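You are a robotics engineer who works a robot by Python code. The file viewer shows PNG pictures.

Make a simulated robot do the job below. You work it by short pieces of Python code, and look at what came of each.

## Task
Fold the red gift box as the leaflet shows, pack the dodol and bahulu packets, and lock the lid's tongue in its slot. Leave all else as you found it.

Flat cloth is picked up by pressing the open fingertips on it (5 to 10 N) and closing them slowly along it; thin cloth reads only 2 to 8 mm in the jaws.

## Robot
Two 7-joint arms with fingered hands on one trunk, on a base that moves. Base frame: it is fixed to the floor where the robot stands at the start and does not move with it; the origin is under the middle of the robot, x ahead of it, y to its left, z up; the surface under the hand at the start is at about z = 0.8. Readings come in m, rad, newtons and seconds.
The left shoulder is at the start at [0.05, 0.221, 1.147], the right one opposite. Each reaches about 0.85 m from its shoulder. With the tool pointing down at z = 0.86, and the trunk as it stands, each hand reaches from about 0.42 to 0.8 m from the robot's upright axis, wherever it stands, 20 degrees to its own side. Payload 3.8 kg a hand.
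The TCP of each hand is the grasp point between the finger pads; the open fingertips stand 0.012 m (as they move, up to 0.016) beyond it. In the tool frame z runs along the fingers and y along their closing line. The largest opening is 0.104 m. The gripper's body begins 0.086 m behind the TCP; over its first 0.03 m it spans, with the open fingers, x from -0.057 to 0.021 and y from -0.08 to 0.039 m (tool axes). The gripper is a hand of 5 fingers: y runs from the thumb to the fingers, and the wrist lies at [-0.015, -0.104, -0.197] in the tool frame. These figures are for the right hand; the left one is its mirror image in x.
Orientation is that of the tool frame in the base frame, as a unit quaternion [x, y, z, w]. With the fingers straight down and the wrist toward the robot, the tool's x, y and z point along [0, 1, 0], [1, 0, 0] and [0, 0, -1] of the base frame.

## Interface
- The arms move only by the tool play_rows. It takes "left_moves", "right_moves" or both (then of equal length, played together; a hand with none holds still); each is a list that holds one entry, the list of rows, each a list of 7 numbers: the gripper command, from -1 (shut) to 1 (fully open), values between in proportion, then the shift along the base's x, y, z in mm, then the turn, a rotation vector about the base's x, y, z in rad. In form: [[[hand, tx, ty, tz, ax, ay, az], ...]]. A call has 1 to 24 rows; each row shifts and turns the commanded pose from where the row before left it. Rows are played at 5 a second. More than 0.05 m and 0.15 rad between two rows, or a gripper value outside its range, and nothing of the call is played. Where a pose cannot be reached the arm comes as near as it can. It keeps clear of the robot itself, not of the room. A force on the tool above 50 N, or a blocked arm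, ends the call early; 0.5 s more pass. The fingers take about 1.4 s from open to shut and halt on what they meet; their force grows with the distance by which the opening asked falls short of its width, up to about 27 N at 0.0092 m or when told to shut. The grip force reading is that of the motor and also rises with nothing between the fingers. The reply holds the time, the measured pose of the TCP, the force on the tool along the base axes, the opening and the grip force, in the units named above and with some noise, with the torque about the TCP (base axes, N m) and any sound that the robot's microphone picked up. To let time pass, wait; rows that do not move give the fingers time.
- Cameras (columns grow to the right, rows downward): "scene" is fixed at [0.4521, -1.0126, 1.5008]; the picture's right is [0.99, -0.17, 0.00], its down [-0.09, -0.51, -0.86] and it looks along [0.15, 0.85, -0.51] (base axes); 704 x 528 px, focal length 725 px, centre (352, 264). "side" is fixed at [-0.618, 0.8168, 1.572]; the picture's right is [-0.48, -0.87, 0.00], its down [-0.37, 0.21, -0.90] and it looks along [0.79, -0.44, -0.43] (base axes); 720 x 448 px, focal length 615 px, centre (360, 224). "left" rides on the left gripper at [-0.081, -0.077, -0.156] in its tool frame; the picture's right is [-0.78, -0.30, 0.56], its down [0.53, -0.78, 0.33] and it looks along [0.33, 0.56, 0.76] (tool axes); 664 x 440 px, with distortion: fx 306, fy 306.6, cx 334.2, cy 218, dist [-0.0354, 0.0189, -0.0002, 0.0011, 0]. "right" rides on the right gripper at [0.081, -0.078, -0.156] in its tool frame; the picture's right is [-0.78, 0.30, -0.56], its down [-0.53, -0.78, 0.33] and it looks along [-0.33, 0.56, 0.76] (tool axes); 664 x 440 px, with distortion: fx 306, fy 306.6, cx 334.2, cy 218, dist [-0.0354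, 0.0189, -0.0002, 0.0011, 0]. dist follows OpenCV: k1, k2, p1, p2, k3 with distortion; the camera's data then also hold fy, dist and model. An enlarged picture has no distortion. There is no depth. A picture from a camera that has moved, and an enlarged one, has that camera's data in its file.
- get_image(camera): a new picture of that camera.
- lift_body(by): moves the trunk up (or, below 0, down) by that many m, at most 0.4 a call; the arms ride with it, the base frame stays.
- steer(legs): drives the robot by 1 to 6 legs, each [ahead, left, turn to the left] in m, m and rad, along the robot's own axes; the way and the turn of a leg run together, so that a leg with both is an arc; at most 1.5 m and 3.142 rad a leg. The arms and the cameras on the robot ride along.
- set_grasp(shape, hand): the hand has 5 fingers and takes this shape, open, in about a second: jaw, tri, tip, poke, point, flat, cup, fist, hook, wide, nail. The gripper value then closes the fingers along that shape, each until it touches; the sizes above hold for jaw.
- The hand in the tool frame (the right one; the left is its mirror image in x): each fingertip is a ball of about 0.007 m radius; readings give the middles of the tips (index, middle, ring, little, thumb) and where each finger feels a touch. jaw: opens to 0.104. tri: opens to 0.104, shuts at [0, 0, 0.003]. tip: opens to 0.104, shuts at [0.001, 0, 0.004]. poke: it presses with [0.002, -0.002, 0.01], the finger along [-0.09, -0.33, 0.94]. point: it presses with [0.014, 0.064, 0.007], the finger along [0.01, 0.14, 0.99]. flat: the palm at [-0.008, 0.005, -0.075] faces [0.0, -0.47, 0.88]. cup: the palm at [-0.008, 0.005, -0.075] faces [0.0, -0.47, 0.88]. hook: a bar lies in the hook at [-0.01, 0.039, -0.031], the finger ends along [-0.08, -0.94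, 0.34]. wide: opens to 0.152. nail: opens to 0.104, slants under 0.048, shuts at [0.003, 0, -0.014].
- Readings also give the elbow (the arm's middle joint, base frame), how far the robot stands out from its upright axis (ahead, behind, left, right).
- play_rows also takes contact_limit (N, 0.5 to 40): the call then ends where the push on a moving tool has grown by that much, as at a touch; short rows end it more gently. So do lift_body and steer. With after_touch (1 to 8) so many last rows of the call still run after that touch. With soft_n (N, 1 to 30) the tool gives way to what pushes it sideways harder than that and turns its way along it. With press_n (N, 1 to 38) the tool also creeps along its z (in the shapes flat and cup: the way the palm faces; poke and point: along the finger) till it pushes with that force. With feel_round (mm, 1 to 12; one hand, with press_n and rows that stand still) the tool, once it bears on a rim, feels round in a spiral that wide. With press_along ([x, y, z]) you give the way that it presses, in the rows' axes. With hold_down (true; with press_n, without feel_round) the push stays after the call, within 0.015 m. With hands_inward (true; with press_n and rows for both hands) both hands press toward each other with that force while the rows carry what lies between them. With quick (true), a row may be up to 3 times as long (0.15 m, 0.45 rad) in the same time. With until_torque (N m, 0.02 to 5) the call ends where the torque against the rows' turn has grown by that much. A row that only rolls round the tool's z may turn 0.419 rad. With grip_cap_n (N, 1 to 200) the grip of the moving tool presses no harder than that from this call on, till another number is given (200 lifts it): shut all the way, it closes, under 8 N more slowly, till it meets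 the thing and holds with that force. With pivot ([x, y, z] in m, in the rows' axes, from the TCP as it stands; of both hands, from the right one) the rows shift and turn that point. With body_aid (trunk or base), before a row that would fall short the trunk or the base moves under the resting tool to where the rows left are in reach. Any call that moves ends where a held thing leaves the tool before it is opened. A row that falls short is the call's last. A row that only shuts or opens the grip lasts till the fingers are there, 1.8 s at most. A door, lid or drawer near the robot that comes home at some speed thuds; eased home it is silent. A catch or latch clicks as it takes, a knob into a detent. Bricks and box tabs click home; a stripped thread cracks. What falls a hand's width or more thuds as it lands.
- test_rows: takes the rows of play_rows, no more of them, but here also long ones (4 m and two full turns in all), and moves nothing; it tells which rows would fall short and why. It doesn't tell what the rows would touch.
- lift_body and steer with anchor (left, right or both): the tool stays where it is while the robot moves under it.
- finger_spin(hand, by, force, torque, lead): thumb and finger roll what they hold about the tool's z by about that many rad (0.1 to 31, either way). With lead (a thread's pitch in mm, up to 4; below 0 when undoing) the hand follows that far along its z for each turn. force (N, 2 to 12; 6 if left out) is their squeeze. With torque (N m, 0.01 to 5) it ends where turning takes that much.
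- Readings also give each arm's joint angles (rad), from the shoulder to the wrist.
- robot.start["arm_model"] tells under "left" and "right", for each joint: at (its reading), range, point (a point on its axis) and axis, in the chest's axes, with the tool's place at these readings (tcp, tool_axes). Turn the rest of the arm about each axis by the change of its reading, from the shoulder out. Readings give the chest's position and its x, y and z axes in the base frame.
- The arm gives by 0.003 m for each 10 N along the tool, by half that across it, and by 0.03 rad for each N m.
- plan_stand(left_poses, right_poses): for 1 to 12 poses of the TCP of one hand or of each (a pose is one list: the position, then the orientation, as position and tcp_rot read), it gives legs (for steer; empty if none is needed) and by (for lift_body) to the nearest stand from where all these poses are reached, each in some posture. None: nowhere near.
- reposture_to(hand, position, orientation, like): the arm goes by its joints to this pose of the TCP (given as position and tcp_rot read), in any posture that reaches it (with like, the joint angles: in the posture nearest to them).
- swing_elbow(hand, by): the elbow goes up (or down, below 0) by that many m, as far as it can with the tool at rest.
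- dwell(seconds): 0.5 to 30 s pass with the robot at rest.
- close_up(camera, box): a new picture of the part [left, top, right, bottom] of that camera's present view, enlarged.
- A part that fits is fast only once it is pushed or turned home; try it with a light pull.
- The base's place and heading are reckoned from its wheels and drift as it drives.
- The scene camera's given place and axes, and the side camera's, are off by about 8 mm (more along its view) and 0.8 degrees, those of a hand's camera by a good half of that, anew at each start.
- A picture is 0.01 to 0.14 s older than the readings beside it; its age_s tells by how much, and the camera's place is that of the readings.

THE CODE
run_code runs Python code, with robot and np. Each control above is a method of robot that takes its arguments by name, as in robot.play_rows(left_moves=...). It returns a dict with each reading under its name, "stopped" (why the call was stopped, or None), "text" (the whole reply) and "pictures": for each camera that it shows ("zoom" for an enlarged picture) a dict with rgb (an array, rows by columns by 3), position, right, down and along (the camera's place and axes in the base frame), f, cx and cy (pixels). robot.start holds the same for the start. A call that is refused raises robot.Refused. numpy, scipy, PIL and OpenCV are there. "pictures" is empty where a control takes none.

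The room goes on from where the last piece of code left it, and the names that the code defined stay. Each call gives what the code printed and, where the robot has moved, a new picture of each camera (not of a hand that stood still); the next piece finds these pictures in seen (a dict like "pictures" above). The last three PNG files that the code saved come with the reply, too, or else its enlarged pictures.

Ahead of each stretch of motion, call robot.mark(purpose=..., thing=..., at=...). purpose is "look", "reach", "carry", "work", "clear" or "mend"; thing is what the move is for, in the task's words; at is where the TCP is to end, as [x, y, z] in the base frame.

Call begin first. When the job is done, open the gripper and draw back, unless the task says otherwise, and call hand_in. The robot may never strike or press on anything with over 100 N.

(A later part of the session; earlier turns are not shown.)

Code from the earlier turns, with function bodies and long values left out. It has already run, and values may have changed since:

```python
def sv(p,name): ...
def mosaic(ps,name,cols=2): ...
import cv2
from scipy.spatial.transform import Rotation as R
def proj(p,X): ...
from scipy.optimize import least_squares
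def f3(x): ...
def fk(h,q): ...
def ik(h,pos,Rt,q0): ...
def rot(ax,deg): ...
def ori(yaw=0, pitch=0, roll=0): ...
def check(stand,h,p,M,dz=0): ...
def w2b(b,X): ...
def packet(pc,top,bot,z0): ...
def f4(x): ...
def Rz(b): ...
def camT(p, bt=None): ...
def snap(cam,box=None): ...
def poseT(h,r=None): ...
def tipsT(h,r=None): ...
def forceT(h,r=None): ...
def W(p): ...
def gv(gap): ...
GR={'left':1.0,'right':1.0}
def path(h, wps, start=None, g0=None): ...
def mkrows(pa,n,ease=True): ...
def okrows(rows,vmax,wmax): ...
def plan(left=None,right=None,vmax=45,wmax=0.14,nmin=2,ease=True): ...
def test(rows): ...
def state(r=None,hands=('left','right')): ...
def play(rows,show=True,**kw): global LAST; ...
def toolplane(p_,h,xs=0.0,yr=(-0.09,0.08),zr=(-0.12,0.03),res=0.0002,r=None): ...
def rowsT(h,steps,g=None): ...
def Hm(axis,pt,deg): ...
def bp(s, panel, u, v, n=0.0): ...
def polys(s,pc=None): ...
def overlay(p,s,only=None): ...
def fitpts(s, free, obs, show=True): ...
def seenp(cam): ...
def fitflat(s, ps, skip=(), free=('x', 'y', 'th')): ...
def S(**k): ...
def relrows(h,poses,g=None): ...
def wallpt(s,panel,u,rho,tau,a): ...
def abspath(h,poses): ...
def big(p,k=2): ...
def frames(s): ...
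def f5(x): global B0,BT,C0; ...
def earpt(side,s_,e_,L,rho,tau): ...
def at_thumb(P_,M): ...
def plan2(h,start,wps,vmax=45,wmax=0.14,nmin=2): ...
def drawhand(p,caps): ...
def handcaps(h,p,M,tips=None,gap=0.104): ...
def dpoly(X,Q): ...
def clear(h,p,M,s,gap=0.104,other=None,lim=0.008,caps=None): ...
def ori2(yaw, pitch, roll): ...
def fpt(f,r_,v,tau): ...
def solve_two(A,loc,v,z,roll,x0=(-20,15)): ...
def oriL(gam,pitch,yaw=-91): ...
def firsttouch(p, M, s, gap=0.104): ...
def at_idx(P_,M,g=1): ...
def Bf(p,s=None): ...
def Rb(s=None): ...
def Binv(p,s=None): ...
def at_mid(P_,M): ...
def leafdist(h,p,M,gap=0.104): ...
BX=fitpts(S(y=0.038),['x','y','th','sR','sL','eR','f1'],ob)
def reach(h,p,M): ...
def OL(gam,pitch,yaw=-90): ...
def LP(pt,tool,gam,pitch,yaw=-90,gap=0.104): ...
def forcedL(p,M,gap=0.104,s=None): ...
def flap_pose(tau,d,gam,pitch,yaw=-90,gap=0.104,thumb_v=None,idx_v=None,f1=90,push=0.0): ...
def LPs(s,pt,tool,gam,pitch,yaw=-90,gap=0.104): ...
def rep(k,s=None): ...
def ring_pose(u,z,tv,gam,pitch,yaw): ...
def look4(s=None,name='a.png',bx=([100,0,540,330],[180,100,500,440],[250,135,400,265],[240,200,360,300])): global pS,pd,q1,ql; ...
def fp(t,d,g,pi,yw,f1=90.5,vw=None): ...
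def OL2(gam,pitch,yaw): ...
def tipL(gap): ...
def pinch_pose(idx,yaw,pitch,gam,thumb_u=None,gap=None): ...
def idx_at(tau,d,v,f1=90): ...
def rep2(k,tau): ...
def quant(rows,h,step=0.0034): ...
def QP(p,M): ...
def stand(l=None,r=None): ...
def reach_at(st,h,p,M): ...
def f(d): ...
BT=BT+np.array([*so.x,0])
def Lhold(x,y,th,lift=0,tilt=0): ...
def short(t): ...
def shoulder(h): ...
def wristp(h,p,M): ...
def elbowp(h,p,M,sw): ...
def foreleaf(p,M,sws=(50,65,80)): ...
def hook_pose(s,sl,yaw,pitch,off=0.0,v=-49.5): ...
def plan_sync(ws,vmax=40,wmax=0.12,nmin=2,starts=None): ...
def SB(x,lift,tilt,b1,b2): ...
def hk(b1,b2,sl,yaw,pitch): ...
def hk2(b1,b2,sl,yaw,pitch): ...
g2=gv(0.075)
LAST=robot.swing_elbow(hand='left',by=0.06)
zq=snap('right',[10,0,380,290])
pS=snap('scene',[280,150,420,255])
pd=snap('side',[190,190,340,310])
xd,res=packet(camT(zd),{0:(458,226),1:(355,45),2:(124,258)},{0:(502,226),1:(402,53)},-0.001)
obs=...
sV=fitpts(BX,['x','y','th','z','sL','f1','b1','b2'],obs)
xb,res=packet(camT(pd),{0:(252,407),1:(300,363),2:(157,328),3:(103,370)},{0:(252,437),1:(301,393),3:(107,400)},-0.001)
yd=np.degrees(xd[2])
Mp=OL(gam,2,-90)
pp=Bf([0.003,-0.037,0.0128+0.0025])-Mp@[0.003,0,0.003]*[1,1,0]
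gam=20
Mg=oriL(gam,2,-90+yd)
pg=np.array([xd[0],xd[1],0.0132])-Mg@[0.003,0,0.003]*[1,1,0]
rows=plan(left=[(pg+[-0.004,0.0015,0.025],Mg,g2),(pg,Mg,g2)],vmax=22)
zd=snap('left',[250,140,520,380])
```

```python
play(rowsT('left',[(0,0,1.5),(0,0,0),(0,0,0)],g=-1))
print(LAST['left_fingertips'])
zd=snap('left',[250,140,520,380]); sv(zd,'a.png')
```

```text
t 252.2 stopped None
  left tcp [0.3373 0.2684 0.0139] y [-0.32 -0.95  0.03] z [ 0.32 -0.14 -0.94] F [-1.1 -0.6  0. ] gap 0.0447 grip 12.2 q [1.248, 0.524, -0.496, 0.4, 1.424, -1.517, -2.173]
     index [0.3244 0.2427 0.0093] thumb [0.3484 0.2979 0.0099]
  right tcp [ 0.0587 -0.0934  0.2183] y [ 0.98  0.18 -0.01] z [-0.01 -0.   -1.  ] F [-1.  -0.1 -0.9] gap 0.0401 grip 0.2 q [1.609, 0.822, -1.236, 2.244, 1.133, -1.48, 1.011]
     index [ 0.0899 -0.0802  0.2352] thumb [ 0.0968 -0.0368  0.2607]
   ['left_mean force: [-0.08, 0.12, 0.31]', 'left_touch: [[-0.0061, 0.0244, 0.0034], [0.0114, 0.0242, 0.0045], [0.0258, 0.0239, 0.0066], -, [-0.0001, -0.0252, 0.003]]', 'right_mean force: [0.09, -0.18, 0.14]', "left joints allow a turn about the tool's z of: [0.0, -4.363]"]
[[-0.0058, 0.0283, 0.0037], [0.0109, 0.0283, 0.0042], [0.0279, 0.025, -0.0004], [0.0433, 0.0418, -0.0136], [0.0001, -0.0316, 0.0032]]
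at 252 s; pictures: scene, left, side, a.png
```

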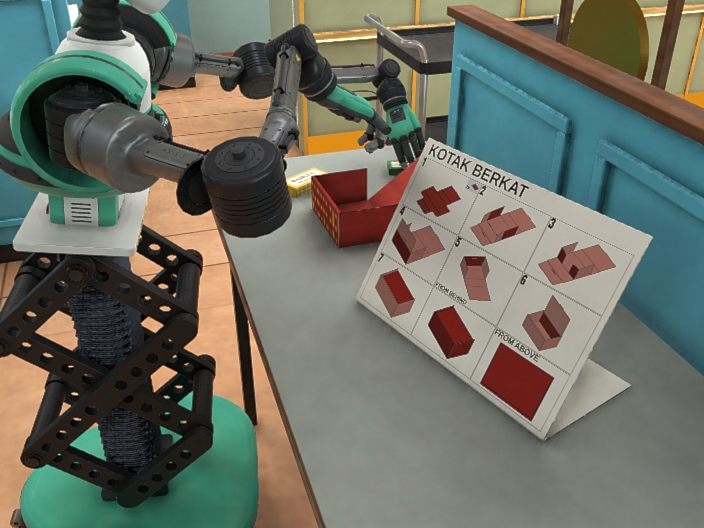

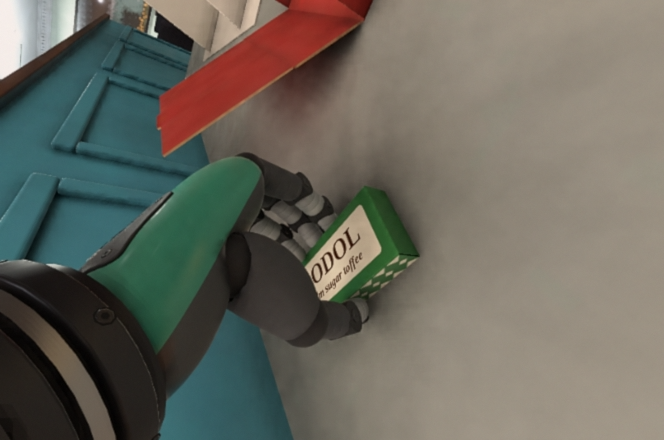

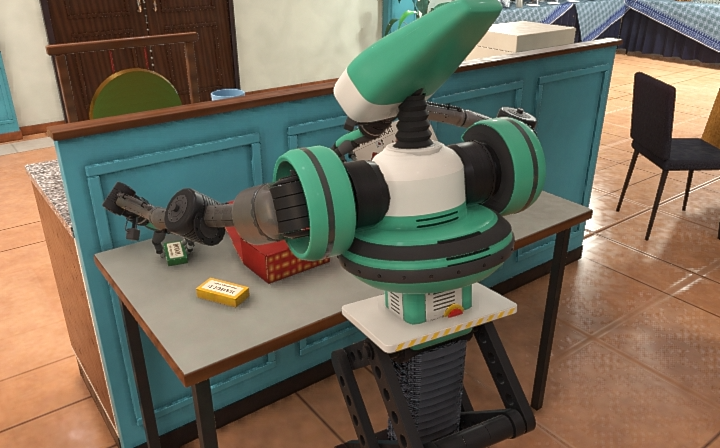

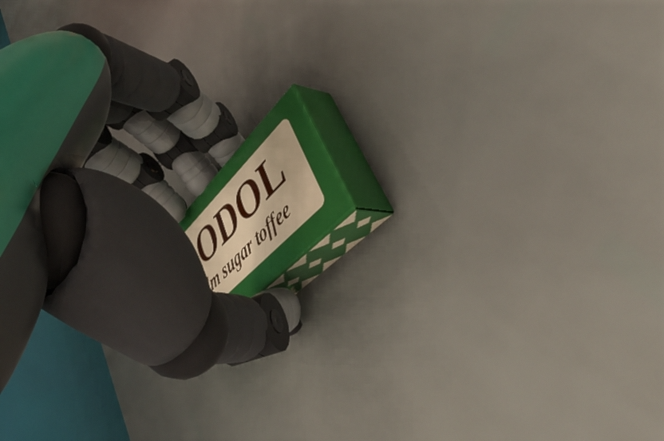

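```python
CS=np.array([[-.5,.5],[-.5,-.5],[.5,-.5],[.5,.5]])
def pk_corners(c,M,dim): return np.array([c+M@[a*dim[0],b*dim[1],z*dim[2]] for z in(.5,-.5) for a,b in CS])
def pk_fit(pics,c0,M0,dim,free6=True):
    def f(x):
        M=R.from_rotvec(x[3:]).as_matrix()@M0; X=pk_corners(c0+x[:3],M,dim); r=[]
        for pic,pts in pics:
            pc=camT(pic)
            for i,uv in pts.items(): r+=list((proj(pc,X[i])[0]-uv)*((X[i]-pc['position'])@pc['along'])/pc['f']*1000)
        return np.r_[r,x[3:]*(3 if free6 else [300,300,3]),x[:3]*(30 if free6 else [30,30,3000])]
    s=least_squares(f,np.zeros(6),x_scale=[.001]*3+[.01]*3); print('res',s.fun[:-6].round(1)); return c0+s.x[:3],R.from_rotvec(s.x[3:]).as_matrix()@M0
DD=xd[3:6]
c,Mk=pk_fit([(zd,{0:(355,208),1:(293,84),4:(395,211),5:(329,92)})],np.array([xd[0],xd[1],-0.001+DD[2]/2]),rot('z',yd),DD,False); print(c,np.degrees(R.from_matrix(Mk).as_rotvec()))
p,M=poseT('left'); relc=M.T@(c-p); relk=M.T@Mk; print(relc)
def carry(cT,Mk_): Mh=Mk_@relk.T; return (np.array(cT)-Mh@relc,Mh,-1)
tgt=Bf([0.004,-0.037,0.0012+DD[2]/2])
Lw=[carry(c+[-0.012,0,0.04],Mk),carry([0.225,0.255,0.098],rot('z',-10)),carry([0.15,0.17,0.112],rot('z',-3)),carry(tgt+[0,0,0.088],Rb())]
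pa=path('left',Lw); oth=handcaps('right',*poseT('right'),gap=0.06)
def pkclear(p_,M_,dim,s):
    X=pk_corners(p_+M_@relc,M_@relk,dim); E=np.concatenate([np.linspace(X[i],X[j],12) for i,j in((4,5),(5,6),(6,7),(7,4),(0,1),(1,2),(2,3),(3,0))])
    return {k:int(dpoly(E,Q).min()*1000)-1 for k,Q in polys(s).items() if k in('sL','sR','strip','inner','back','lid') and dpoly(E,Q).min()<0.02}
for t in np.linspace(0,pa[0][-1],10): print(pa[1](t).round(3),clear('left',pa[1](t),pa[2](t).as_matrix(),BX,gap=0.05,other=oth,lim=0.02),pkclear(pa[1](t),pa[2](t).as_matrix(),DD,BX))
rows=plan(left=Lw,vmax=40); test(rows)
```

```text
res [-0.2 -0.4 -0.1 -0.2 -0.1  0.   0.5  0.6]
[0.3406 0.2668 0.0079] [ -0.0145   0.0082 -16.8259]
[0.0013 0.0003 0.0069]
[0.337 0.268 0.014] {'index0/table': 4, 'thumb0/table': 4, 'middle0/table': 8, 'ring0/table': 18} {}
[0.323 0.268 0.057] {} {}
[0.284 0.266 0.083] {} {}
[0.235 0.259 0.1  ] {} {}
[0.197 0.243 0.11 ] {} {}
[0.162 0.204 0.116] {} {}
[0.144 0.162 0.118] {} {}
[0.135 0.119 0.116] {} {}
[0.129 0.072 0.112] {} {}
[0.127 0.02  0.104] {} {'strip': 14, 'inner': 14}
14 rows: every row is in reach
left fingertips at the last pose, as now bent (base frame): [[0.7, 0.229, 0.9], [0.716, 0.231, 0.906], [0.73, 0.237, 0.916], [0.742, 0.222, 0.934], [0.698, 0.289, 0.902]]
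at 252 s; pictures: scene, side
```

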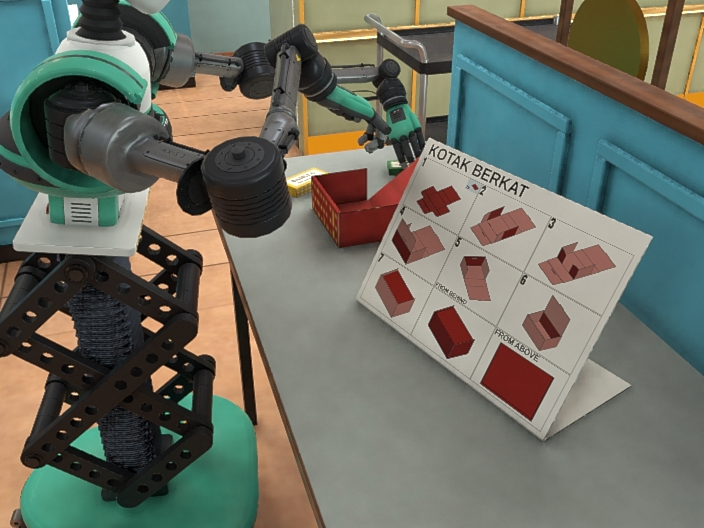

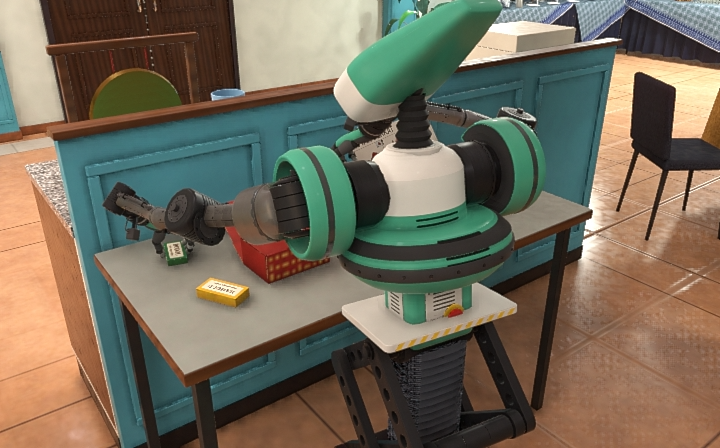

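```python
Lw[-1]=carry(tgt+[0.010,0,0.088],Rb()); rows=plan(left=Lw,vmax=40)
robot.mark(purpose='carry',thing='dodol packet',at=W(carry(tgt,Rb())[0]))
play(rows); print(w2b(BT,LAST['left_elbow'])[0].round(3))
def draw_pk(pic,c,Mk,dim):
    pc=camT(pic); im=np.ascontiguousarray(np.asarray(pic['rgb']).astype(np.uint8)).copy(); uv=proj(pc,pk_corners(c,Mk,dim))
    for a in uv: cv2.circle(im,(int(a[0]),int(a[1])),3,(255,0,255),-1)
    return dict(pic,rgb=im)
p,M=poseT('left'); zd=snap('left',[250,60,580,400]); zq=snap('right',[10,0,380,290]); pS=snap('scene',[280,130,420,255])
mosaic([overlay(draw_pk(x,p+M@relc,M@relk,DD),BX) for x in(zd,zq,pS)],'a.png')
```

```text
t 255.5 stopped None
  left tcp [0.1384 0.0184 0.1043] y [-0.02 -1.    0.03] z [ 0.35 -0.04 -0.94] F [ 0.2  0.1 -0.2] gap 0.0436 grip 12.4 q [0.74, 0.658, -0.616, 2.046, 1.049, -1.285, -0.63]
     index [ 0.1332 -0.0097  0.0991] thumb [0.1405 0.0507 0.0999]
  right tcp [ 0.0588 -0.0935  0.2183] y [ 0.98  0.18 -0.01] z [-0.01 -0.   -1.  ] F [ 0.4 -1.2 -0.5] gap 0.0401 grip 0.0 q [1.613, 0.822, -1.234, 2.244, 1.134, -1.484, 1.011]
     index [ 0.09   -0.0803  0.2352] thumb [ 0.0969 -0.0368  0.2607]
   ['left_touch: [[-0.0056, 0.0231, 0.0034], [0.0111, 0.0229, 0.0038], [0.0279, 0.0225, 0.0084], -, [-0.0009, -0.027, 0.0027]]', "left joints allow a turn about the tool's z of: [2.094, -2.618]"]
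[-0.082  0.384  0.157]
at 255 s; pictures: scene, left, side, a.png
```

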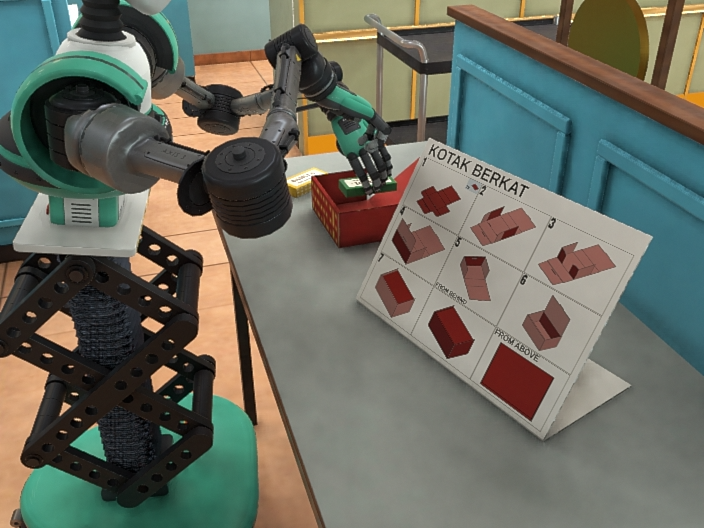

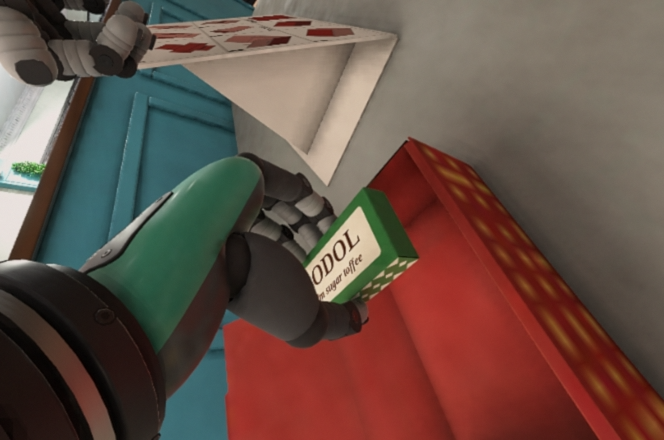

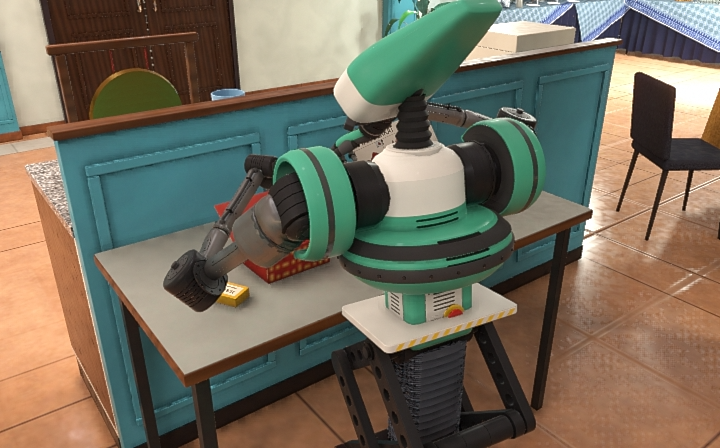

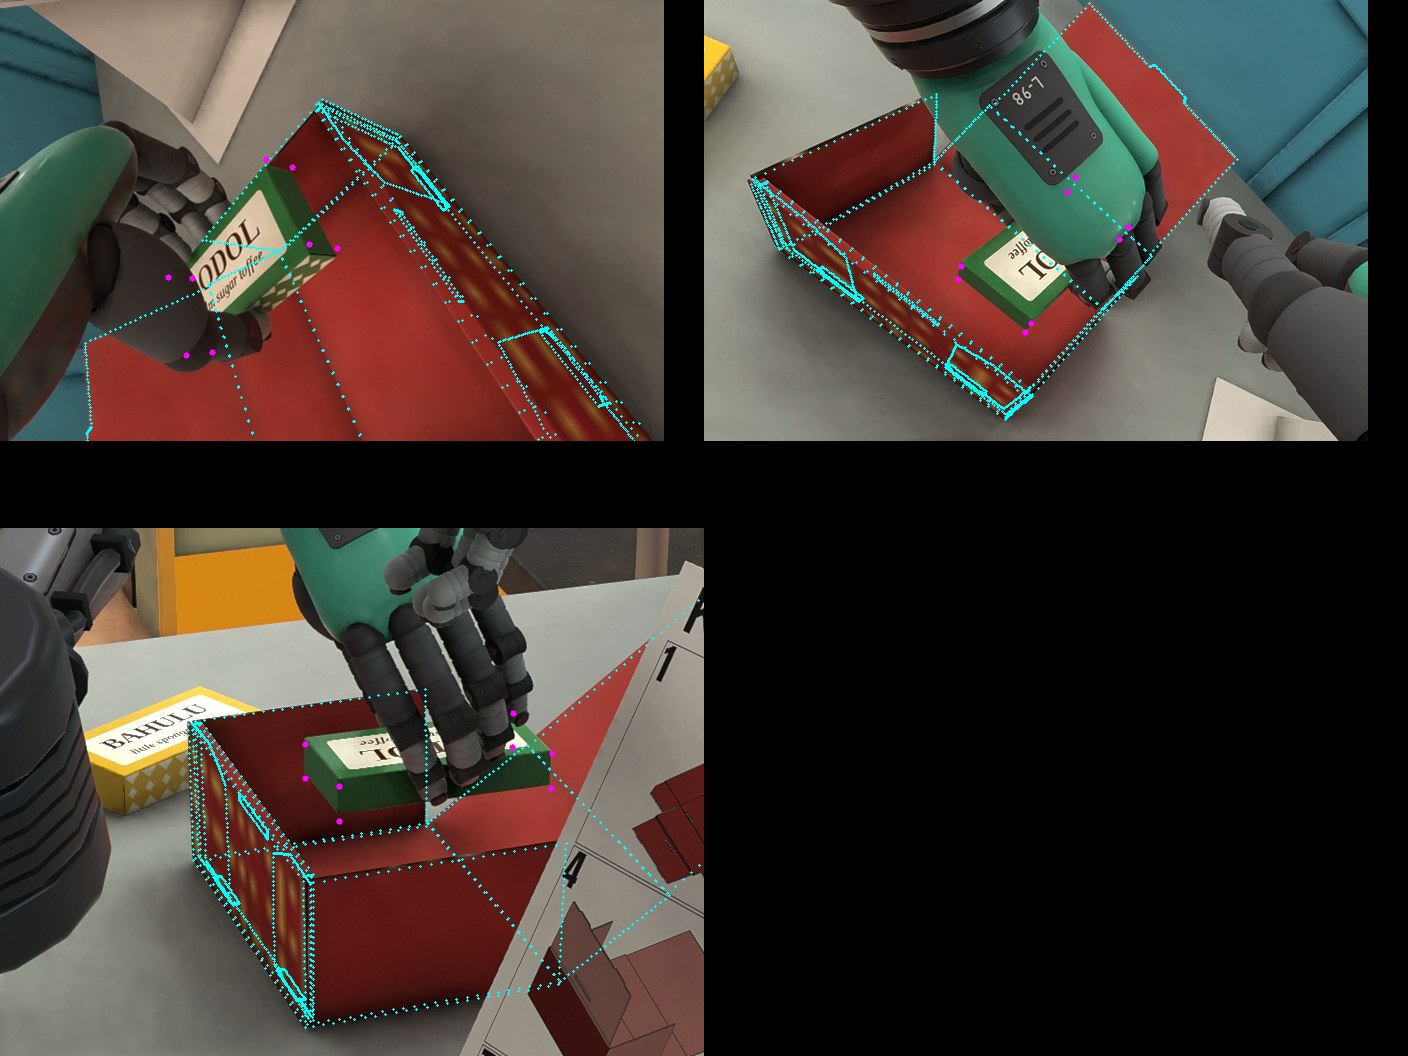

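```python
t2=tgt+[-0.001,-0.001,0]
kk=[carry(t2+[0.008,0,0.04],Rb()),carry(t2+[0.001,0,0.008],Rb())]
for k in kk+[carry(t2,Rb())]: print(clear('left',*k[:2],BX,gap=0.05,lim=0.012),pkclear(*k[:2],DD,BX))
play(plan(left=kk,vmax=22),show=False)
p,M=poseT('left'); d=carry(t2+[0,0,-0.002],Rb())[0]-p
play(rowsT('left',[tuple(d*1000/3)]*3),contact_limit=2.5)
p,M=poseT('left'); print(Binv(p+M@relc))
zq=snap('right',[10,0,380,290]); zd=snap('left'); mosaic([overlay(zq,BX),zd],'a.png')
```

```text
{'middle0/sR': 10} {'inner': 15}
{'middle0/sR': 5, 'middle1/sR': 5, 'ring1/sR': 8, 'ring0/sR': 8, 'index0/sR': 11, 'index1/sR': 11, 'index0/floor': 12, 'thumb0/floor': 12} {'inner': 8, 'back': 10}
{'index0/floor': 4, 'thumb0/floor': 4, 'middle0/sR': 5, 'middle1/sR': 5, 'index0/table': 6, 'thumb0/table': 6, 'ring1/sR': 8, 'ring0/sR': 8, 'middle0/floor': 9, 'index0/sR': 11, 'index1/sR': 11, 'middle0/table': 11, 'index1/strip': 12, 'palm/strip': 12, 'index1/inner': 12, 'palm/inner': 12} {'inner': 7, 'back': 7}
t 258.4 stopped stopped in row 3 (left hand): the force on the tool changed by as much as was asked; the commanded pose now lies on the row's line, as far along as the tool got
  left tcp [0.1272 0.0197 0.0166] y [-0.02 -1.    0.03] z [ 0.34 -0.04 -0.94] F [ 0.7  1.  -0.6] gap 0.0433 grip 12.0 q [0.571, 0.679, -0.679, 1.993, 0.953, -1.093, -0.71]
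     index [ 0.122  -0.0084  0.0114] thumb [0.129  0.0504 0.0129]
  right tcp [ 0.0586 -0.0935  0.2182] y [ 0.98  0.18 -0.01] z [-0.01 -0.   -1.  ] F [-0.4  0.3  0.5] gap 0.0401 grip 0.0 q [1.613, 0.822, -1.234, 2.244, 1.134, -1.482, 1.011]
     index [ 0.0898 -0.0803  0.235 ] thumb [ 0.0967 -0.0368  0.2604]
   ['left_touch: [[-0.0052, 0.0241, 0.0033], [0.0112, 0.0226, 0.0039], [0.0282, 0.0232, 0.007], -, [-0.0007, -0.0279, 0.0031]]', "left joints allow a turn about the tool's z of: [1.92, -1.745]", "stopped in row 3 (left hand): the force on the tool changed by as much as was asked; the commanded pose now lies on the row's line, as far along as the tool got"]
[ 0.0039 -0.0377  0.0106]
at 258 s; pictures: scene, left, side, a.png
```

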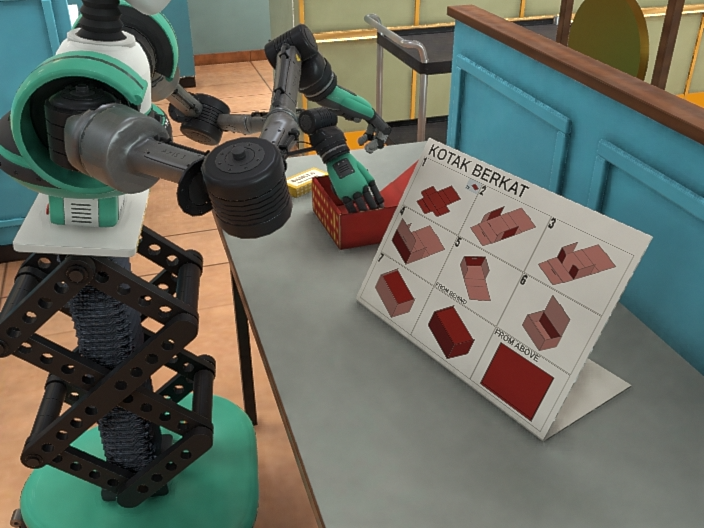

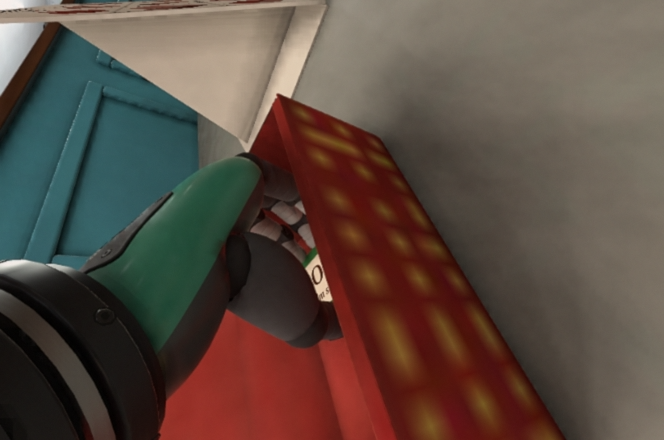

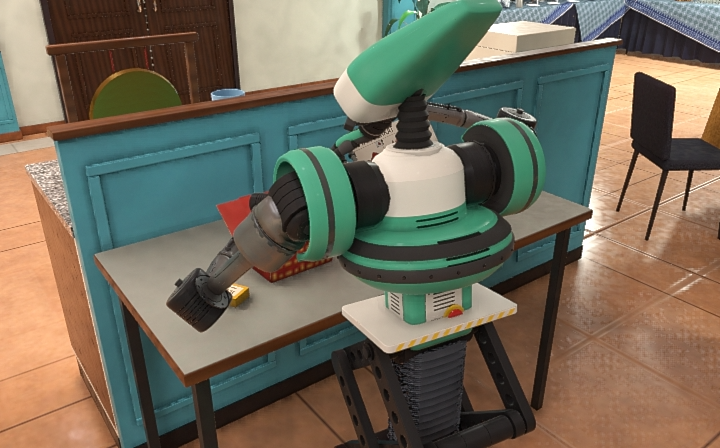

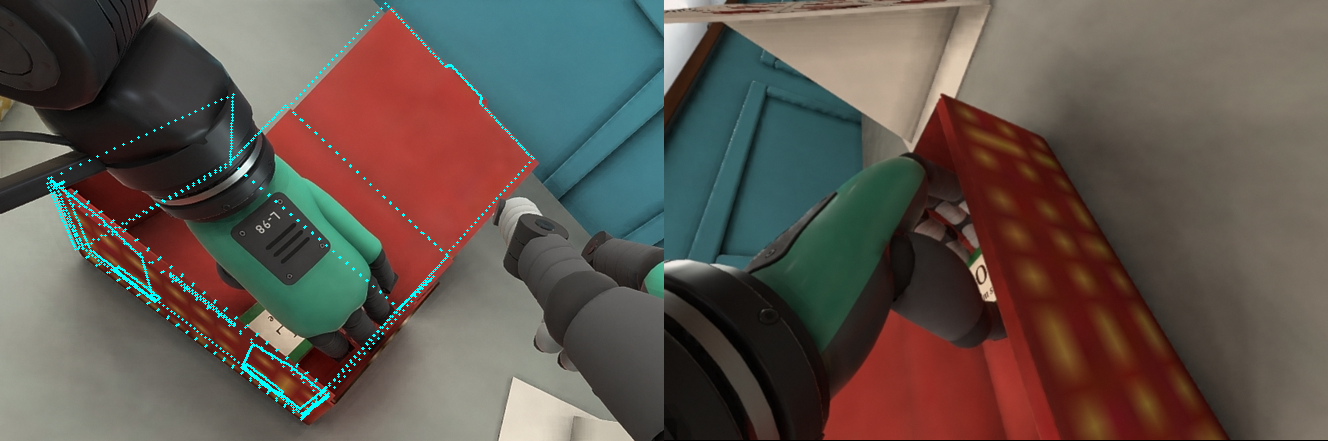

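```python
import inspect
state()
print(BX)
```

```text
t 258.4 stopped stopped in row 3 (left hand): the force on the tool changed by as much as was asked; the commanded pose now lies on the row's line, as far along as the tool got
  left tcp [0.1272 0.0197 0.0166] y [-0.02 -1.    0.03] z [ 0.34 -0.04 -0.94] F [ 0.7  1.  -0.6] gap 0.0433 grip 12.0 q [0.571, 0.679, -0.679, 1.993, 0.953, -1.093, -0.71]
     index [ 0.122  -0.0084  0.0114] thumb [0.129  0.0504 0.0129]
  right tcp [ 0.0586 -0.0935  0.2182] y [ 0.98  0.18 -0.01] z [-0.01 -0.   -1.  ] F [-0.4  0.3  0.5] gap 0.0401 grip 0.0 q [1.613, 0.822, -1.234, 2.244, 1.134, -1.482, 1.011]
     index [ 0.0898 -0.0803  0.235 ] thumb [ 0.0967 -0.0368  0.2604]
   ['left_touch: [[-0.0052, 0.0241, 0.0033], [0.0112, 0.0226, 0.0039], [0.0282, 0.0232, 0.007], -, [-0.0007, -0.0279, 0.0031]]', "left joints allow a turn about the tool's z of: [1.92, -1.745]", "stopped in row 3 (left hand): the force on the tool changed by as much as was asked; the commanded pose now lies on the row's line, as far along as the tool got"]
{'x': 0.12673217678543586, 'y': 0.056755560388283645, 'th': 0.21414967485108533, 'z': 0, 'rx': 0, 'ry': 0, 'sR': 88, 'sL': 87.12850106353083, 'eR': 90, 'eL': 90, 'f1': 89.63372148318274, 'f2': 90, 'f3': 90, 'b1': 33.89659652313107, 'b2': 3.0493915757577668}
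at 258 s; pictures: none, as the robot has not moved
```

```python
a=snap('right',[10,0,380,290]); b=snap('scene',[280,150,420,255]); c=snap('left'); d=snap('scene')
mosaic([a,b,c,d],'a.png')
```

```text
at 258 s; pictures: a.png
```

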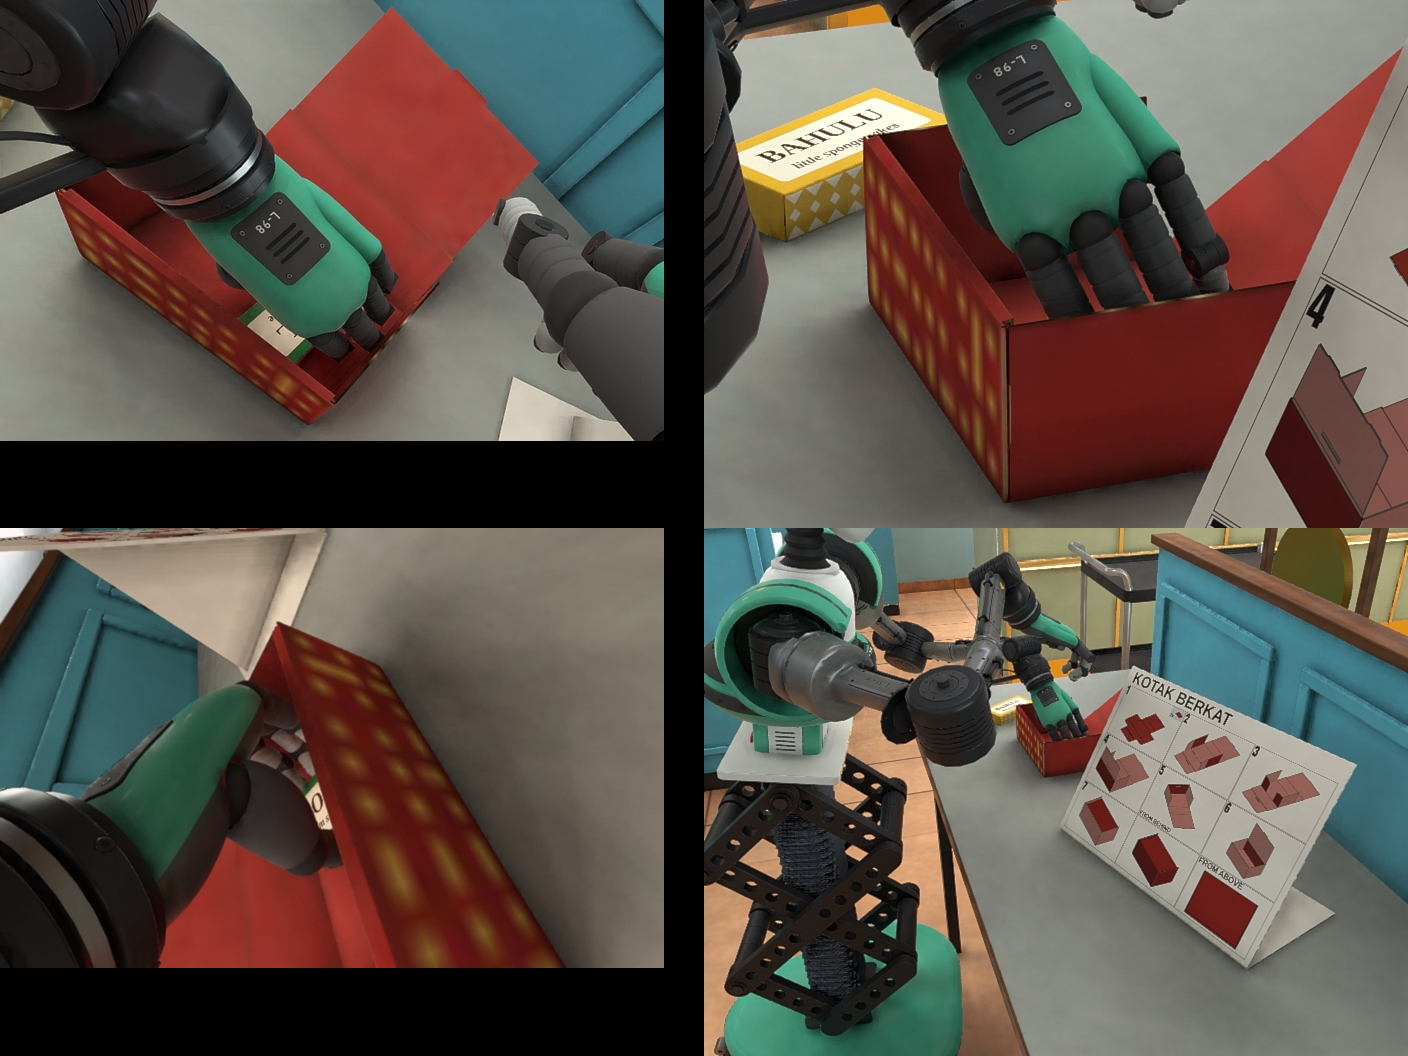

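```python
p,M=poseT('left'); print(Binv(p,BX))
for g in (0.0433,0.052,0.056,0.06):
    print(g,clear('left',p,M,BX,gap=g))
for dz in (0.01,0.02,0.04,0.06,0.08,0.1):
    print(dz,clear('left',p+[0,0.002,dz],M,BX,gap=0.056))
print(xb, DD)
print(w2b(BT,LAST['left_elbow']), GR)
mosaic([overlay(a,BX),overlay(b,BX)],'a.png')
```

```text
[ 0.0003 -0.0371  0.0166]
0.0433 {'index0/floor': 4, 'thumb0/floor': 4, 'index0/table': 6, 'thumb0/table': 6, 'middle0/sR': 7, 'middle1/sR': 7}
0.052 {'thumb0/floor': 4, 'index0/floor': 5, 'middle0/sR': 5, 'middle1/sR': 5, 'thumb0/table': 6, 'index0/table': 7, 'ring0/sR': 8, 'ring1/sR': 8}
0.056 {'thumb0/floor': 4, 'middle0/sR': 4, 'middle1/sR': 4, 'index0/floor': 5, 'thumb0/table': 6, 'ring0/sR': 7, 'ring1/sR': 7, 'index0/table': 7}
0.06 {'middle0/sR': 3, 'middle1/sR': 3, 'thumb0/floor': 4, 'index0/floor': 5, 'ring0/sR': 6, 'ring1/sR': 6, 'thumb0/table': 6, 'index0/table': 7}
0.01 {'middle0/sR': 6, 'middle1/sR': 6}
0.02 {'middle0/sR': 7, 'middle1/sR': 7}
0.04 {}
0.06 {}
0.08 {}
0.1 {}
[0.0825 0.2576 0.5029 0.1078 0.0553 0.0218] [0.1045 0.0492 0.0178]
[[-0.1189  0.3938  0.1381]] {'left': -1.0, 'right': 1.0}
at 258 s; pictures: a.png
```

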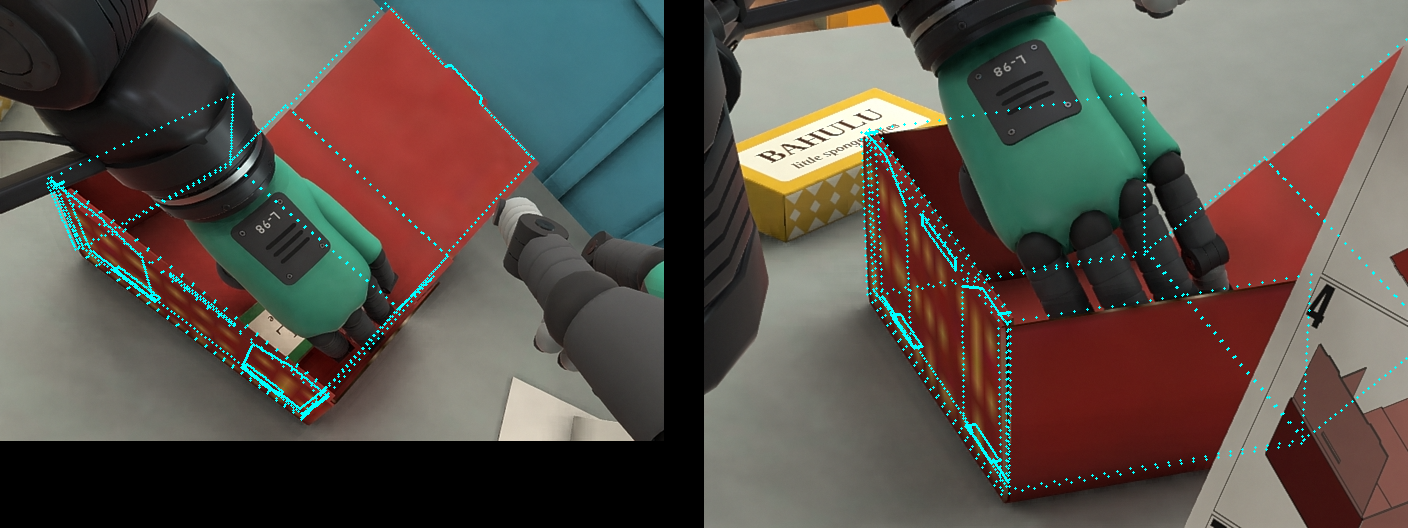

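```python
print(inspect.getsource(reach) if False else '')
BX2=dict(BX); BX2['y']-=0.004
def short(h,p,M):
    return reach(h,p,M)
for gam in (0,10,20):
  for pitch in (-5,0,5,10):
    Mg=oriL(gam,pitch,-61.2); Mp=oriL(gam,pitch,-90)
    pg=np.array([xb[0],xb[1],0.016]); pp=Bf([0.003,0.038,0.018],BX2)
    print(gam,pitch,'G',reach('left',pg,Mg)[:110] if isinstance(reach('left',pg,Mg),str) else reach('left',pg,Mg))
    print('      P',clear('left',pp,Mp,BX2,gap=0.060), clear('left',pg,Mg,BX2,gap=0.085))
```

```text
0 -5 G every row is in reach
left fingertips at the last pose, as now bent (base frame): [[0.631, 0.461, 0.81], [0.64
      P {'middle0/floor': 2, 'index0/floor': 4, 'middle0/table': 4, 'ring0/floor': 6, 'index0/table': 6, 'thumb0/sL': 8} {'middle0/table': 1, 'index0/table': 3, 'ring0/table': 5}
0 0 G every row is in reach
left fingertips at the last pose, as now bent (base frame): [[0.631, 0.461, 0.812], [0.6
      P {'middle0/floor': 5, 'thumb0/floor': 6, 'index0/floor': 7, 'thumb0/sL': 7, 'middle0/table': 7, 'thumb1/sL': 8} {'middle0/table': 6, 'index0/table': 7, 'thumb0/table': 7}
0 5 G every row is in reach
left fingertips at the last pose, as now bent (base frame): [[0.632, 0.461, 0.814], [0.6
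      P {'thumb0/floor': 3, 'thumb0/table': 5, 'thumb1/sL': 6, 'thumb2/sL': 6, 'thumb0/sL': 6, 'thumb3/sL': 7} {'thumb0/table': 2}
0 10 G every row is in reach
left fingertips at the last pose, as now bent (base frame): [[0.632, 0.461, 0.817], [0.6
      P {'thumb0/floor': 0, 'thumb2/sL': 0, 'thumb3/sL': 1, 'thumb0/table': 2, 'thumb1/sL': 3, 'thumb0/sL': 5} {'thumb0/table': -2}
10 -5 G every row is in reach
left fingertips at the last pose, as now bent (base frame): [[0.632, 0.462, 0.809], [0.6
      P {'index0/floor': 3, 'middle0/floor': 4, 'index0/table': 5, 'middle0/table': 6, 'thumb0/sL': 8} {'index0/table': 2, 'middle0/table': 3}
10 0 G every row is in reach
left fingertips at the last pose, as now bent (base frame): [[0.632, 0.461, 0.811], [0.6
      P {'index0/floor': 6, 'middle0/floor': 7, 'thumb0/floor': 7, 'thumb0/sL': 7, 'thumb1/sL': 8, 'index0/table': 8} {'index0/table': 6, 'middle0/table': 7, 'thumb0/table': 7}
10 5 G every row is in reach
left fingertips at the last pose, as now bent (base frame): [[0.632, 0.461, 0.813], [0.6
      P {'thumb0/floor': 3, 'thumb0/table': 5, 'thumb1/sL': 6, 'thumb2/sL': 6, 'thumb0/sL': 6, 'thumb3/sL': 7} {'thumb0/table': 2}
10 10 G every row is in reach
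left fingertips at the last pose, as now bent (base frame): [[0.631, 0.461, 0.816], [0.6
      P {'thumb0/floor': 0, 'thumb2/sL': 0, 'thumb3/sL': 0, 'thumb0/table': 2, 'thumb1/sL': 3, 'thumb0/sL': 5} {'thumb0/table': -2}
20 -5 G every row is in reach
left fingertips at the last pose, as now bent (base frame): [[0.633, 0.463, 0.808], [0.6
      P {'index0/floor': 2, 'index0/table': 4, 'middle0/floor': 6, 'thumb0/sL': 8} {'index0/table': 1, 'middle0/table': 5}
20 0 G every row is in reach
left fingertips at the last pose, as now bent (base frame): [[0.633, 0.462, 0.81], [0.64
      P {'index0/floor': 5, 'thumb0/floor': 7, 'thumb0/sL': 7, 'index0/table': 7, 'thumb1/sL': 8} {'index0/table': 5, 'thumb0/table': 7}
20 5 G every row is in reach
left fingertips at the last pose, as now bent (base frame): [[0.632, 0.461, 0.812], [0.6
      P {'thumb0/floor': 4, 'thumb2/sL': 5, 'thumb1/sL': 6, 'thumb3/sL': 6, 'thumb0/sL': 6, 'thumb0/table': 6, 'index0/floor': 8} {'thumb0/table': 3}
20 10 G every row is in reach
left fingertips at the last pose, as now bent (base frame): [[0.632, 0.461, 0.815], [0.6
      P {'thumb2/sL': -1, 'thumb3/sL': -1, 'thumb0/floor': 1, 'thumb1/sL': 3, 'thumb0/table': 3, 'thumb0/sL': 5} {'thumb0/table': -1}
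at 258 s; pictures: scene, side
```

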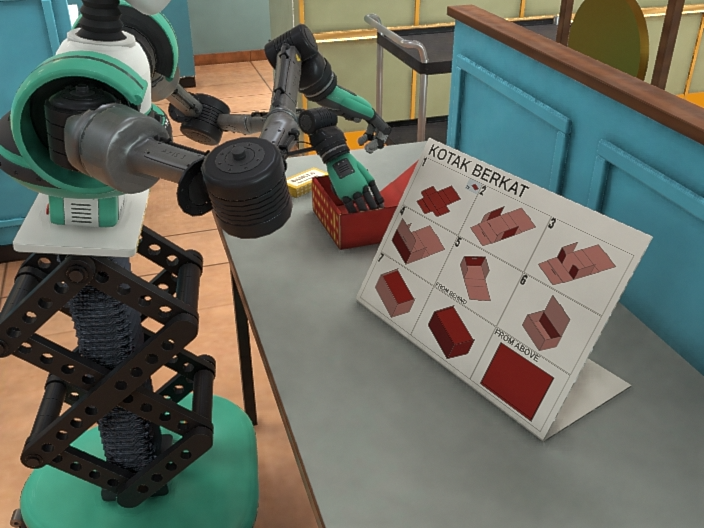

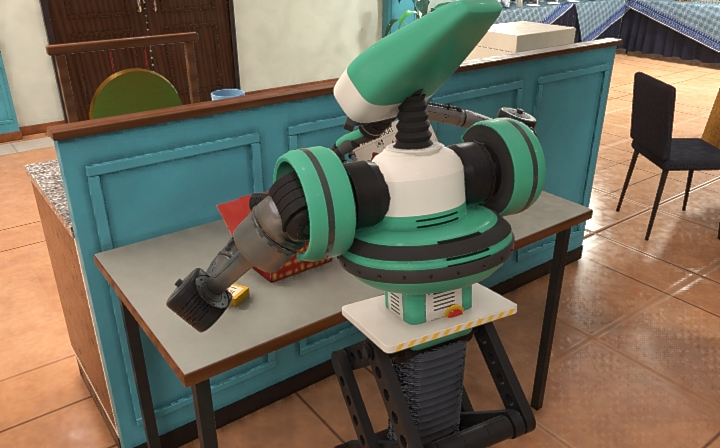

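```python
p,M=poseT('left')
Mg=oriL(10,-1,-61.2); pg=np.array([xb[0],xb[1],0.017])
g1=gv(0.057); g2=gv(0.085)
wp=[(p+[0,0.003,0.045],M,g1),(p+[-0.003,0.015,0.093],M,g1),(np.array([0.108,0.13,0.125]),oriL(15,0,-76),gv(0.07)),(np.array([0.088,0.235,0.105]),Mg,g2),(pg+[0,0,0.06],Mg,g2)]
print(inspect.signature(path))
GR0=GR['left']; GR['left']=g1
pa=path('left',wp); rows=plan(left=wp,vmax=40); GR['left']=GR0
print(len(rows['left']))
pr,Mr=poseT('right'); oc=handcaps('right',pr,Mr)
t,P_,S_,G_=pa
for tt in np.linspace(0,t[-1],16):
    print(P_(tt).round(3),clear('left',P_(tt),S_(tt).as_matrix(),BX2,gap=0.06 if P_(tt)[1]<0.06 else 0.085,other=oc,lim=0.012))
print(test(rows))
```

```text
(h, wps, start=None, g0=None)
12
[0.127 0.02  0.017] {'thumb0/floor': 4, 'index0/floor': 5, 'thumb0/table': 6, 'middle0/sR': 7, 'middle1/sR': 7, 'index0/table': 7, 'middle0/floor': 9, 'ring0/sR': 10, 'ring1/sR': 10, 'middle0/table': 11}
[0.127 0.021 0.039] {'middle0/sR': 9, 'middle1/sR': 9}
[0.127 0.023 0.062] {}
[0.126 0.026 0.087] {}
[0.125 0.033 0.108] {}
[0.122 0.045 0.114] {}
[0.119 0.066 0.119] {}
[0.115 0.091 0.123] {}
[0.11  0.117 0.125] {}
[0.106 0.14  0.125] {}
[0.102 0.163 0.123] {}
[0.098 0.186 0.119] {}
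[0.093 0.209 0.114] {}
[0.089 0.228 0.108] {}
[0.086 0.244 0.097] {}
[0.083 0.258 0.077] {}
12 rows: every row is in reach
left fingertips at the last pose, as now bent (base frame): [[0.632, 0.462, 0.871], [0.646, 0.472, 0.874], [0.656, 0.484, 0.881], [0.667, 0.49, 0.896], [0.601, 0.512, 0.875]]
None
at 258 s; pictures: scene, side
```

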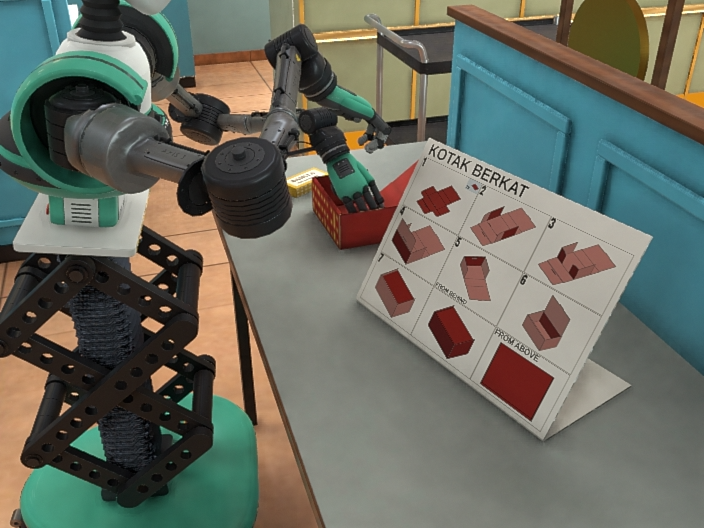

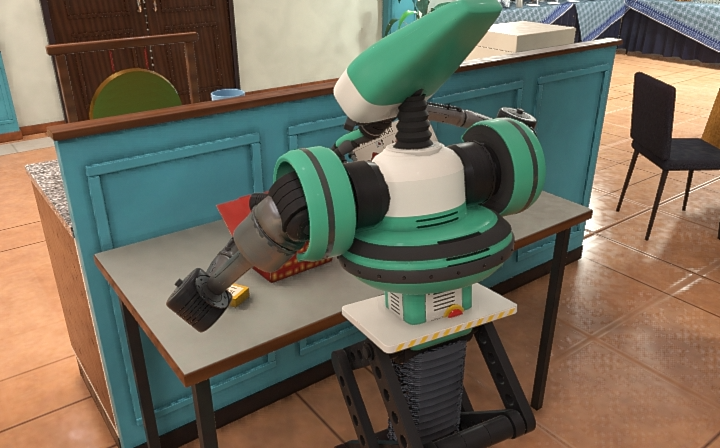

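```python
robot.mark(purpose='clear',thing='dodol packet',at=W(wp[1][0]))
play({'left':[[g1,0,0,0,0,0,0]]})
print(LAST['left_finger_gap'])
if LAST['left_finger_gap']>0.052:
    rows=quant(plan(left=wp,vmax=36),'left')
    robot.mark(purpose='reach',thing='bahulu packet',at=W(wp[-1][0]))
    play(rows,contact_limit=None) if False else play(rows)
    print('elbow',w2b(BT,LAST['left_elbow']))
a=snap('right',[10,0,380,290]); b=snap('scene',[280,150,420,255]); c=snap('left'); 
mosaic([a,b,c],'a.png')
```

```text
t 259.9 stopped None
  left tcp [0.1258 0.0213 0.015 ] y [-0.02 -1.    0.04] z [ 0.34 -0.04 -0.94] F [ 0.6  1.2 -0.5] gap 0.0583 grip 0.1 q [0.569, 0.681, -0.679, 1.993, 0.955, -1.089, -0.712]
     index [ 0.1207 -0.0148  0.0101] thumb [0.1279 0.0568 0.0108]
  right tcp [ 0.0587 -0.0934  0.2182] y [ 0.98  0.18 -0.01] z [-0.01 -0.   -1.  ] F [-0.1  0.9  0.1] gap 0.0401 grip 0.0 q [1.613, 0.822, -1.234, 2.244, 1.134, -1.482, 1.011]
     index [ 0.0899 -0.0802  0.235 ] thumb [ 0.0968 -0.0367  0.2604]
   ['left_mean force: [-0.09, 0.4, -0.09]', 'left_touch: [-, [0.0108, 0.0652, -0.0368], -, -, -]', 'right_mean force: [-0.08, 0.27, -0.08]', "left joints allow a turn about the tool's z of: [1.92, -1.745]"]
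0.0583
t 263.0 stopped None
  left tcp [0.0805 0.2562 0.0776] y [ 0.48 -0.88 -0.02] z [ 0.15  0.1  -0.98] F [0.5 0.3 0.4] gap 0.0872 grip 0.1 q [-0.305, 1.0, 0.41, 2.328, 1.243, -1.206, -0.492]
     index [0.0989 0.2099 0.0712] thumb [0.0564 0.3011 0.0754]
  right tcp [ 0.0586 -0.0935  0.2183] y [ 0.98  0.17 -0.01] z [-0.01 -0.   -1.  ] F [ 0.6 -0.8 -0.2] gap 0.0401 grip 0.1 q [1.609, 0.822, -1.236, 2.244, 1.131, -1.48, 1.011]
     index [ 0.0898 -0.0804  0.2352] thumb [ 0.0968 -0.0368  0.2605]
   ["left joints allow a turn about the tool's z of: [3.316, -0.524]"]
elbow [[-0.2538  0.5075  0.2021]]
at 263 s; pictures: scene, left, side, a.png
```

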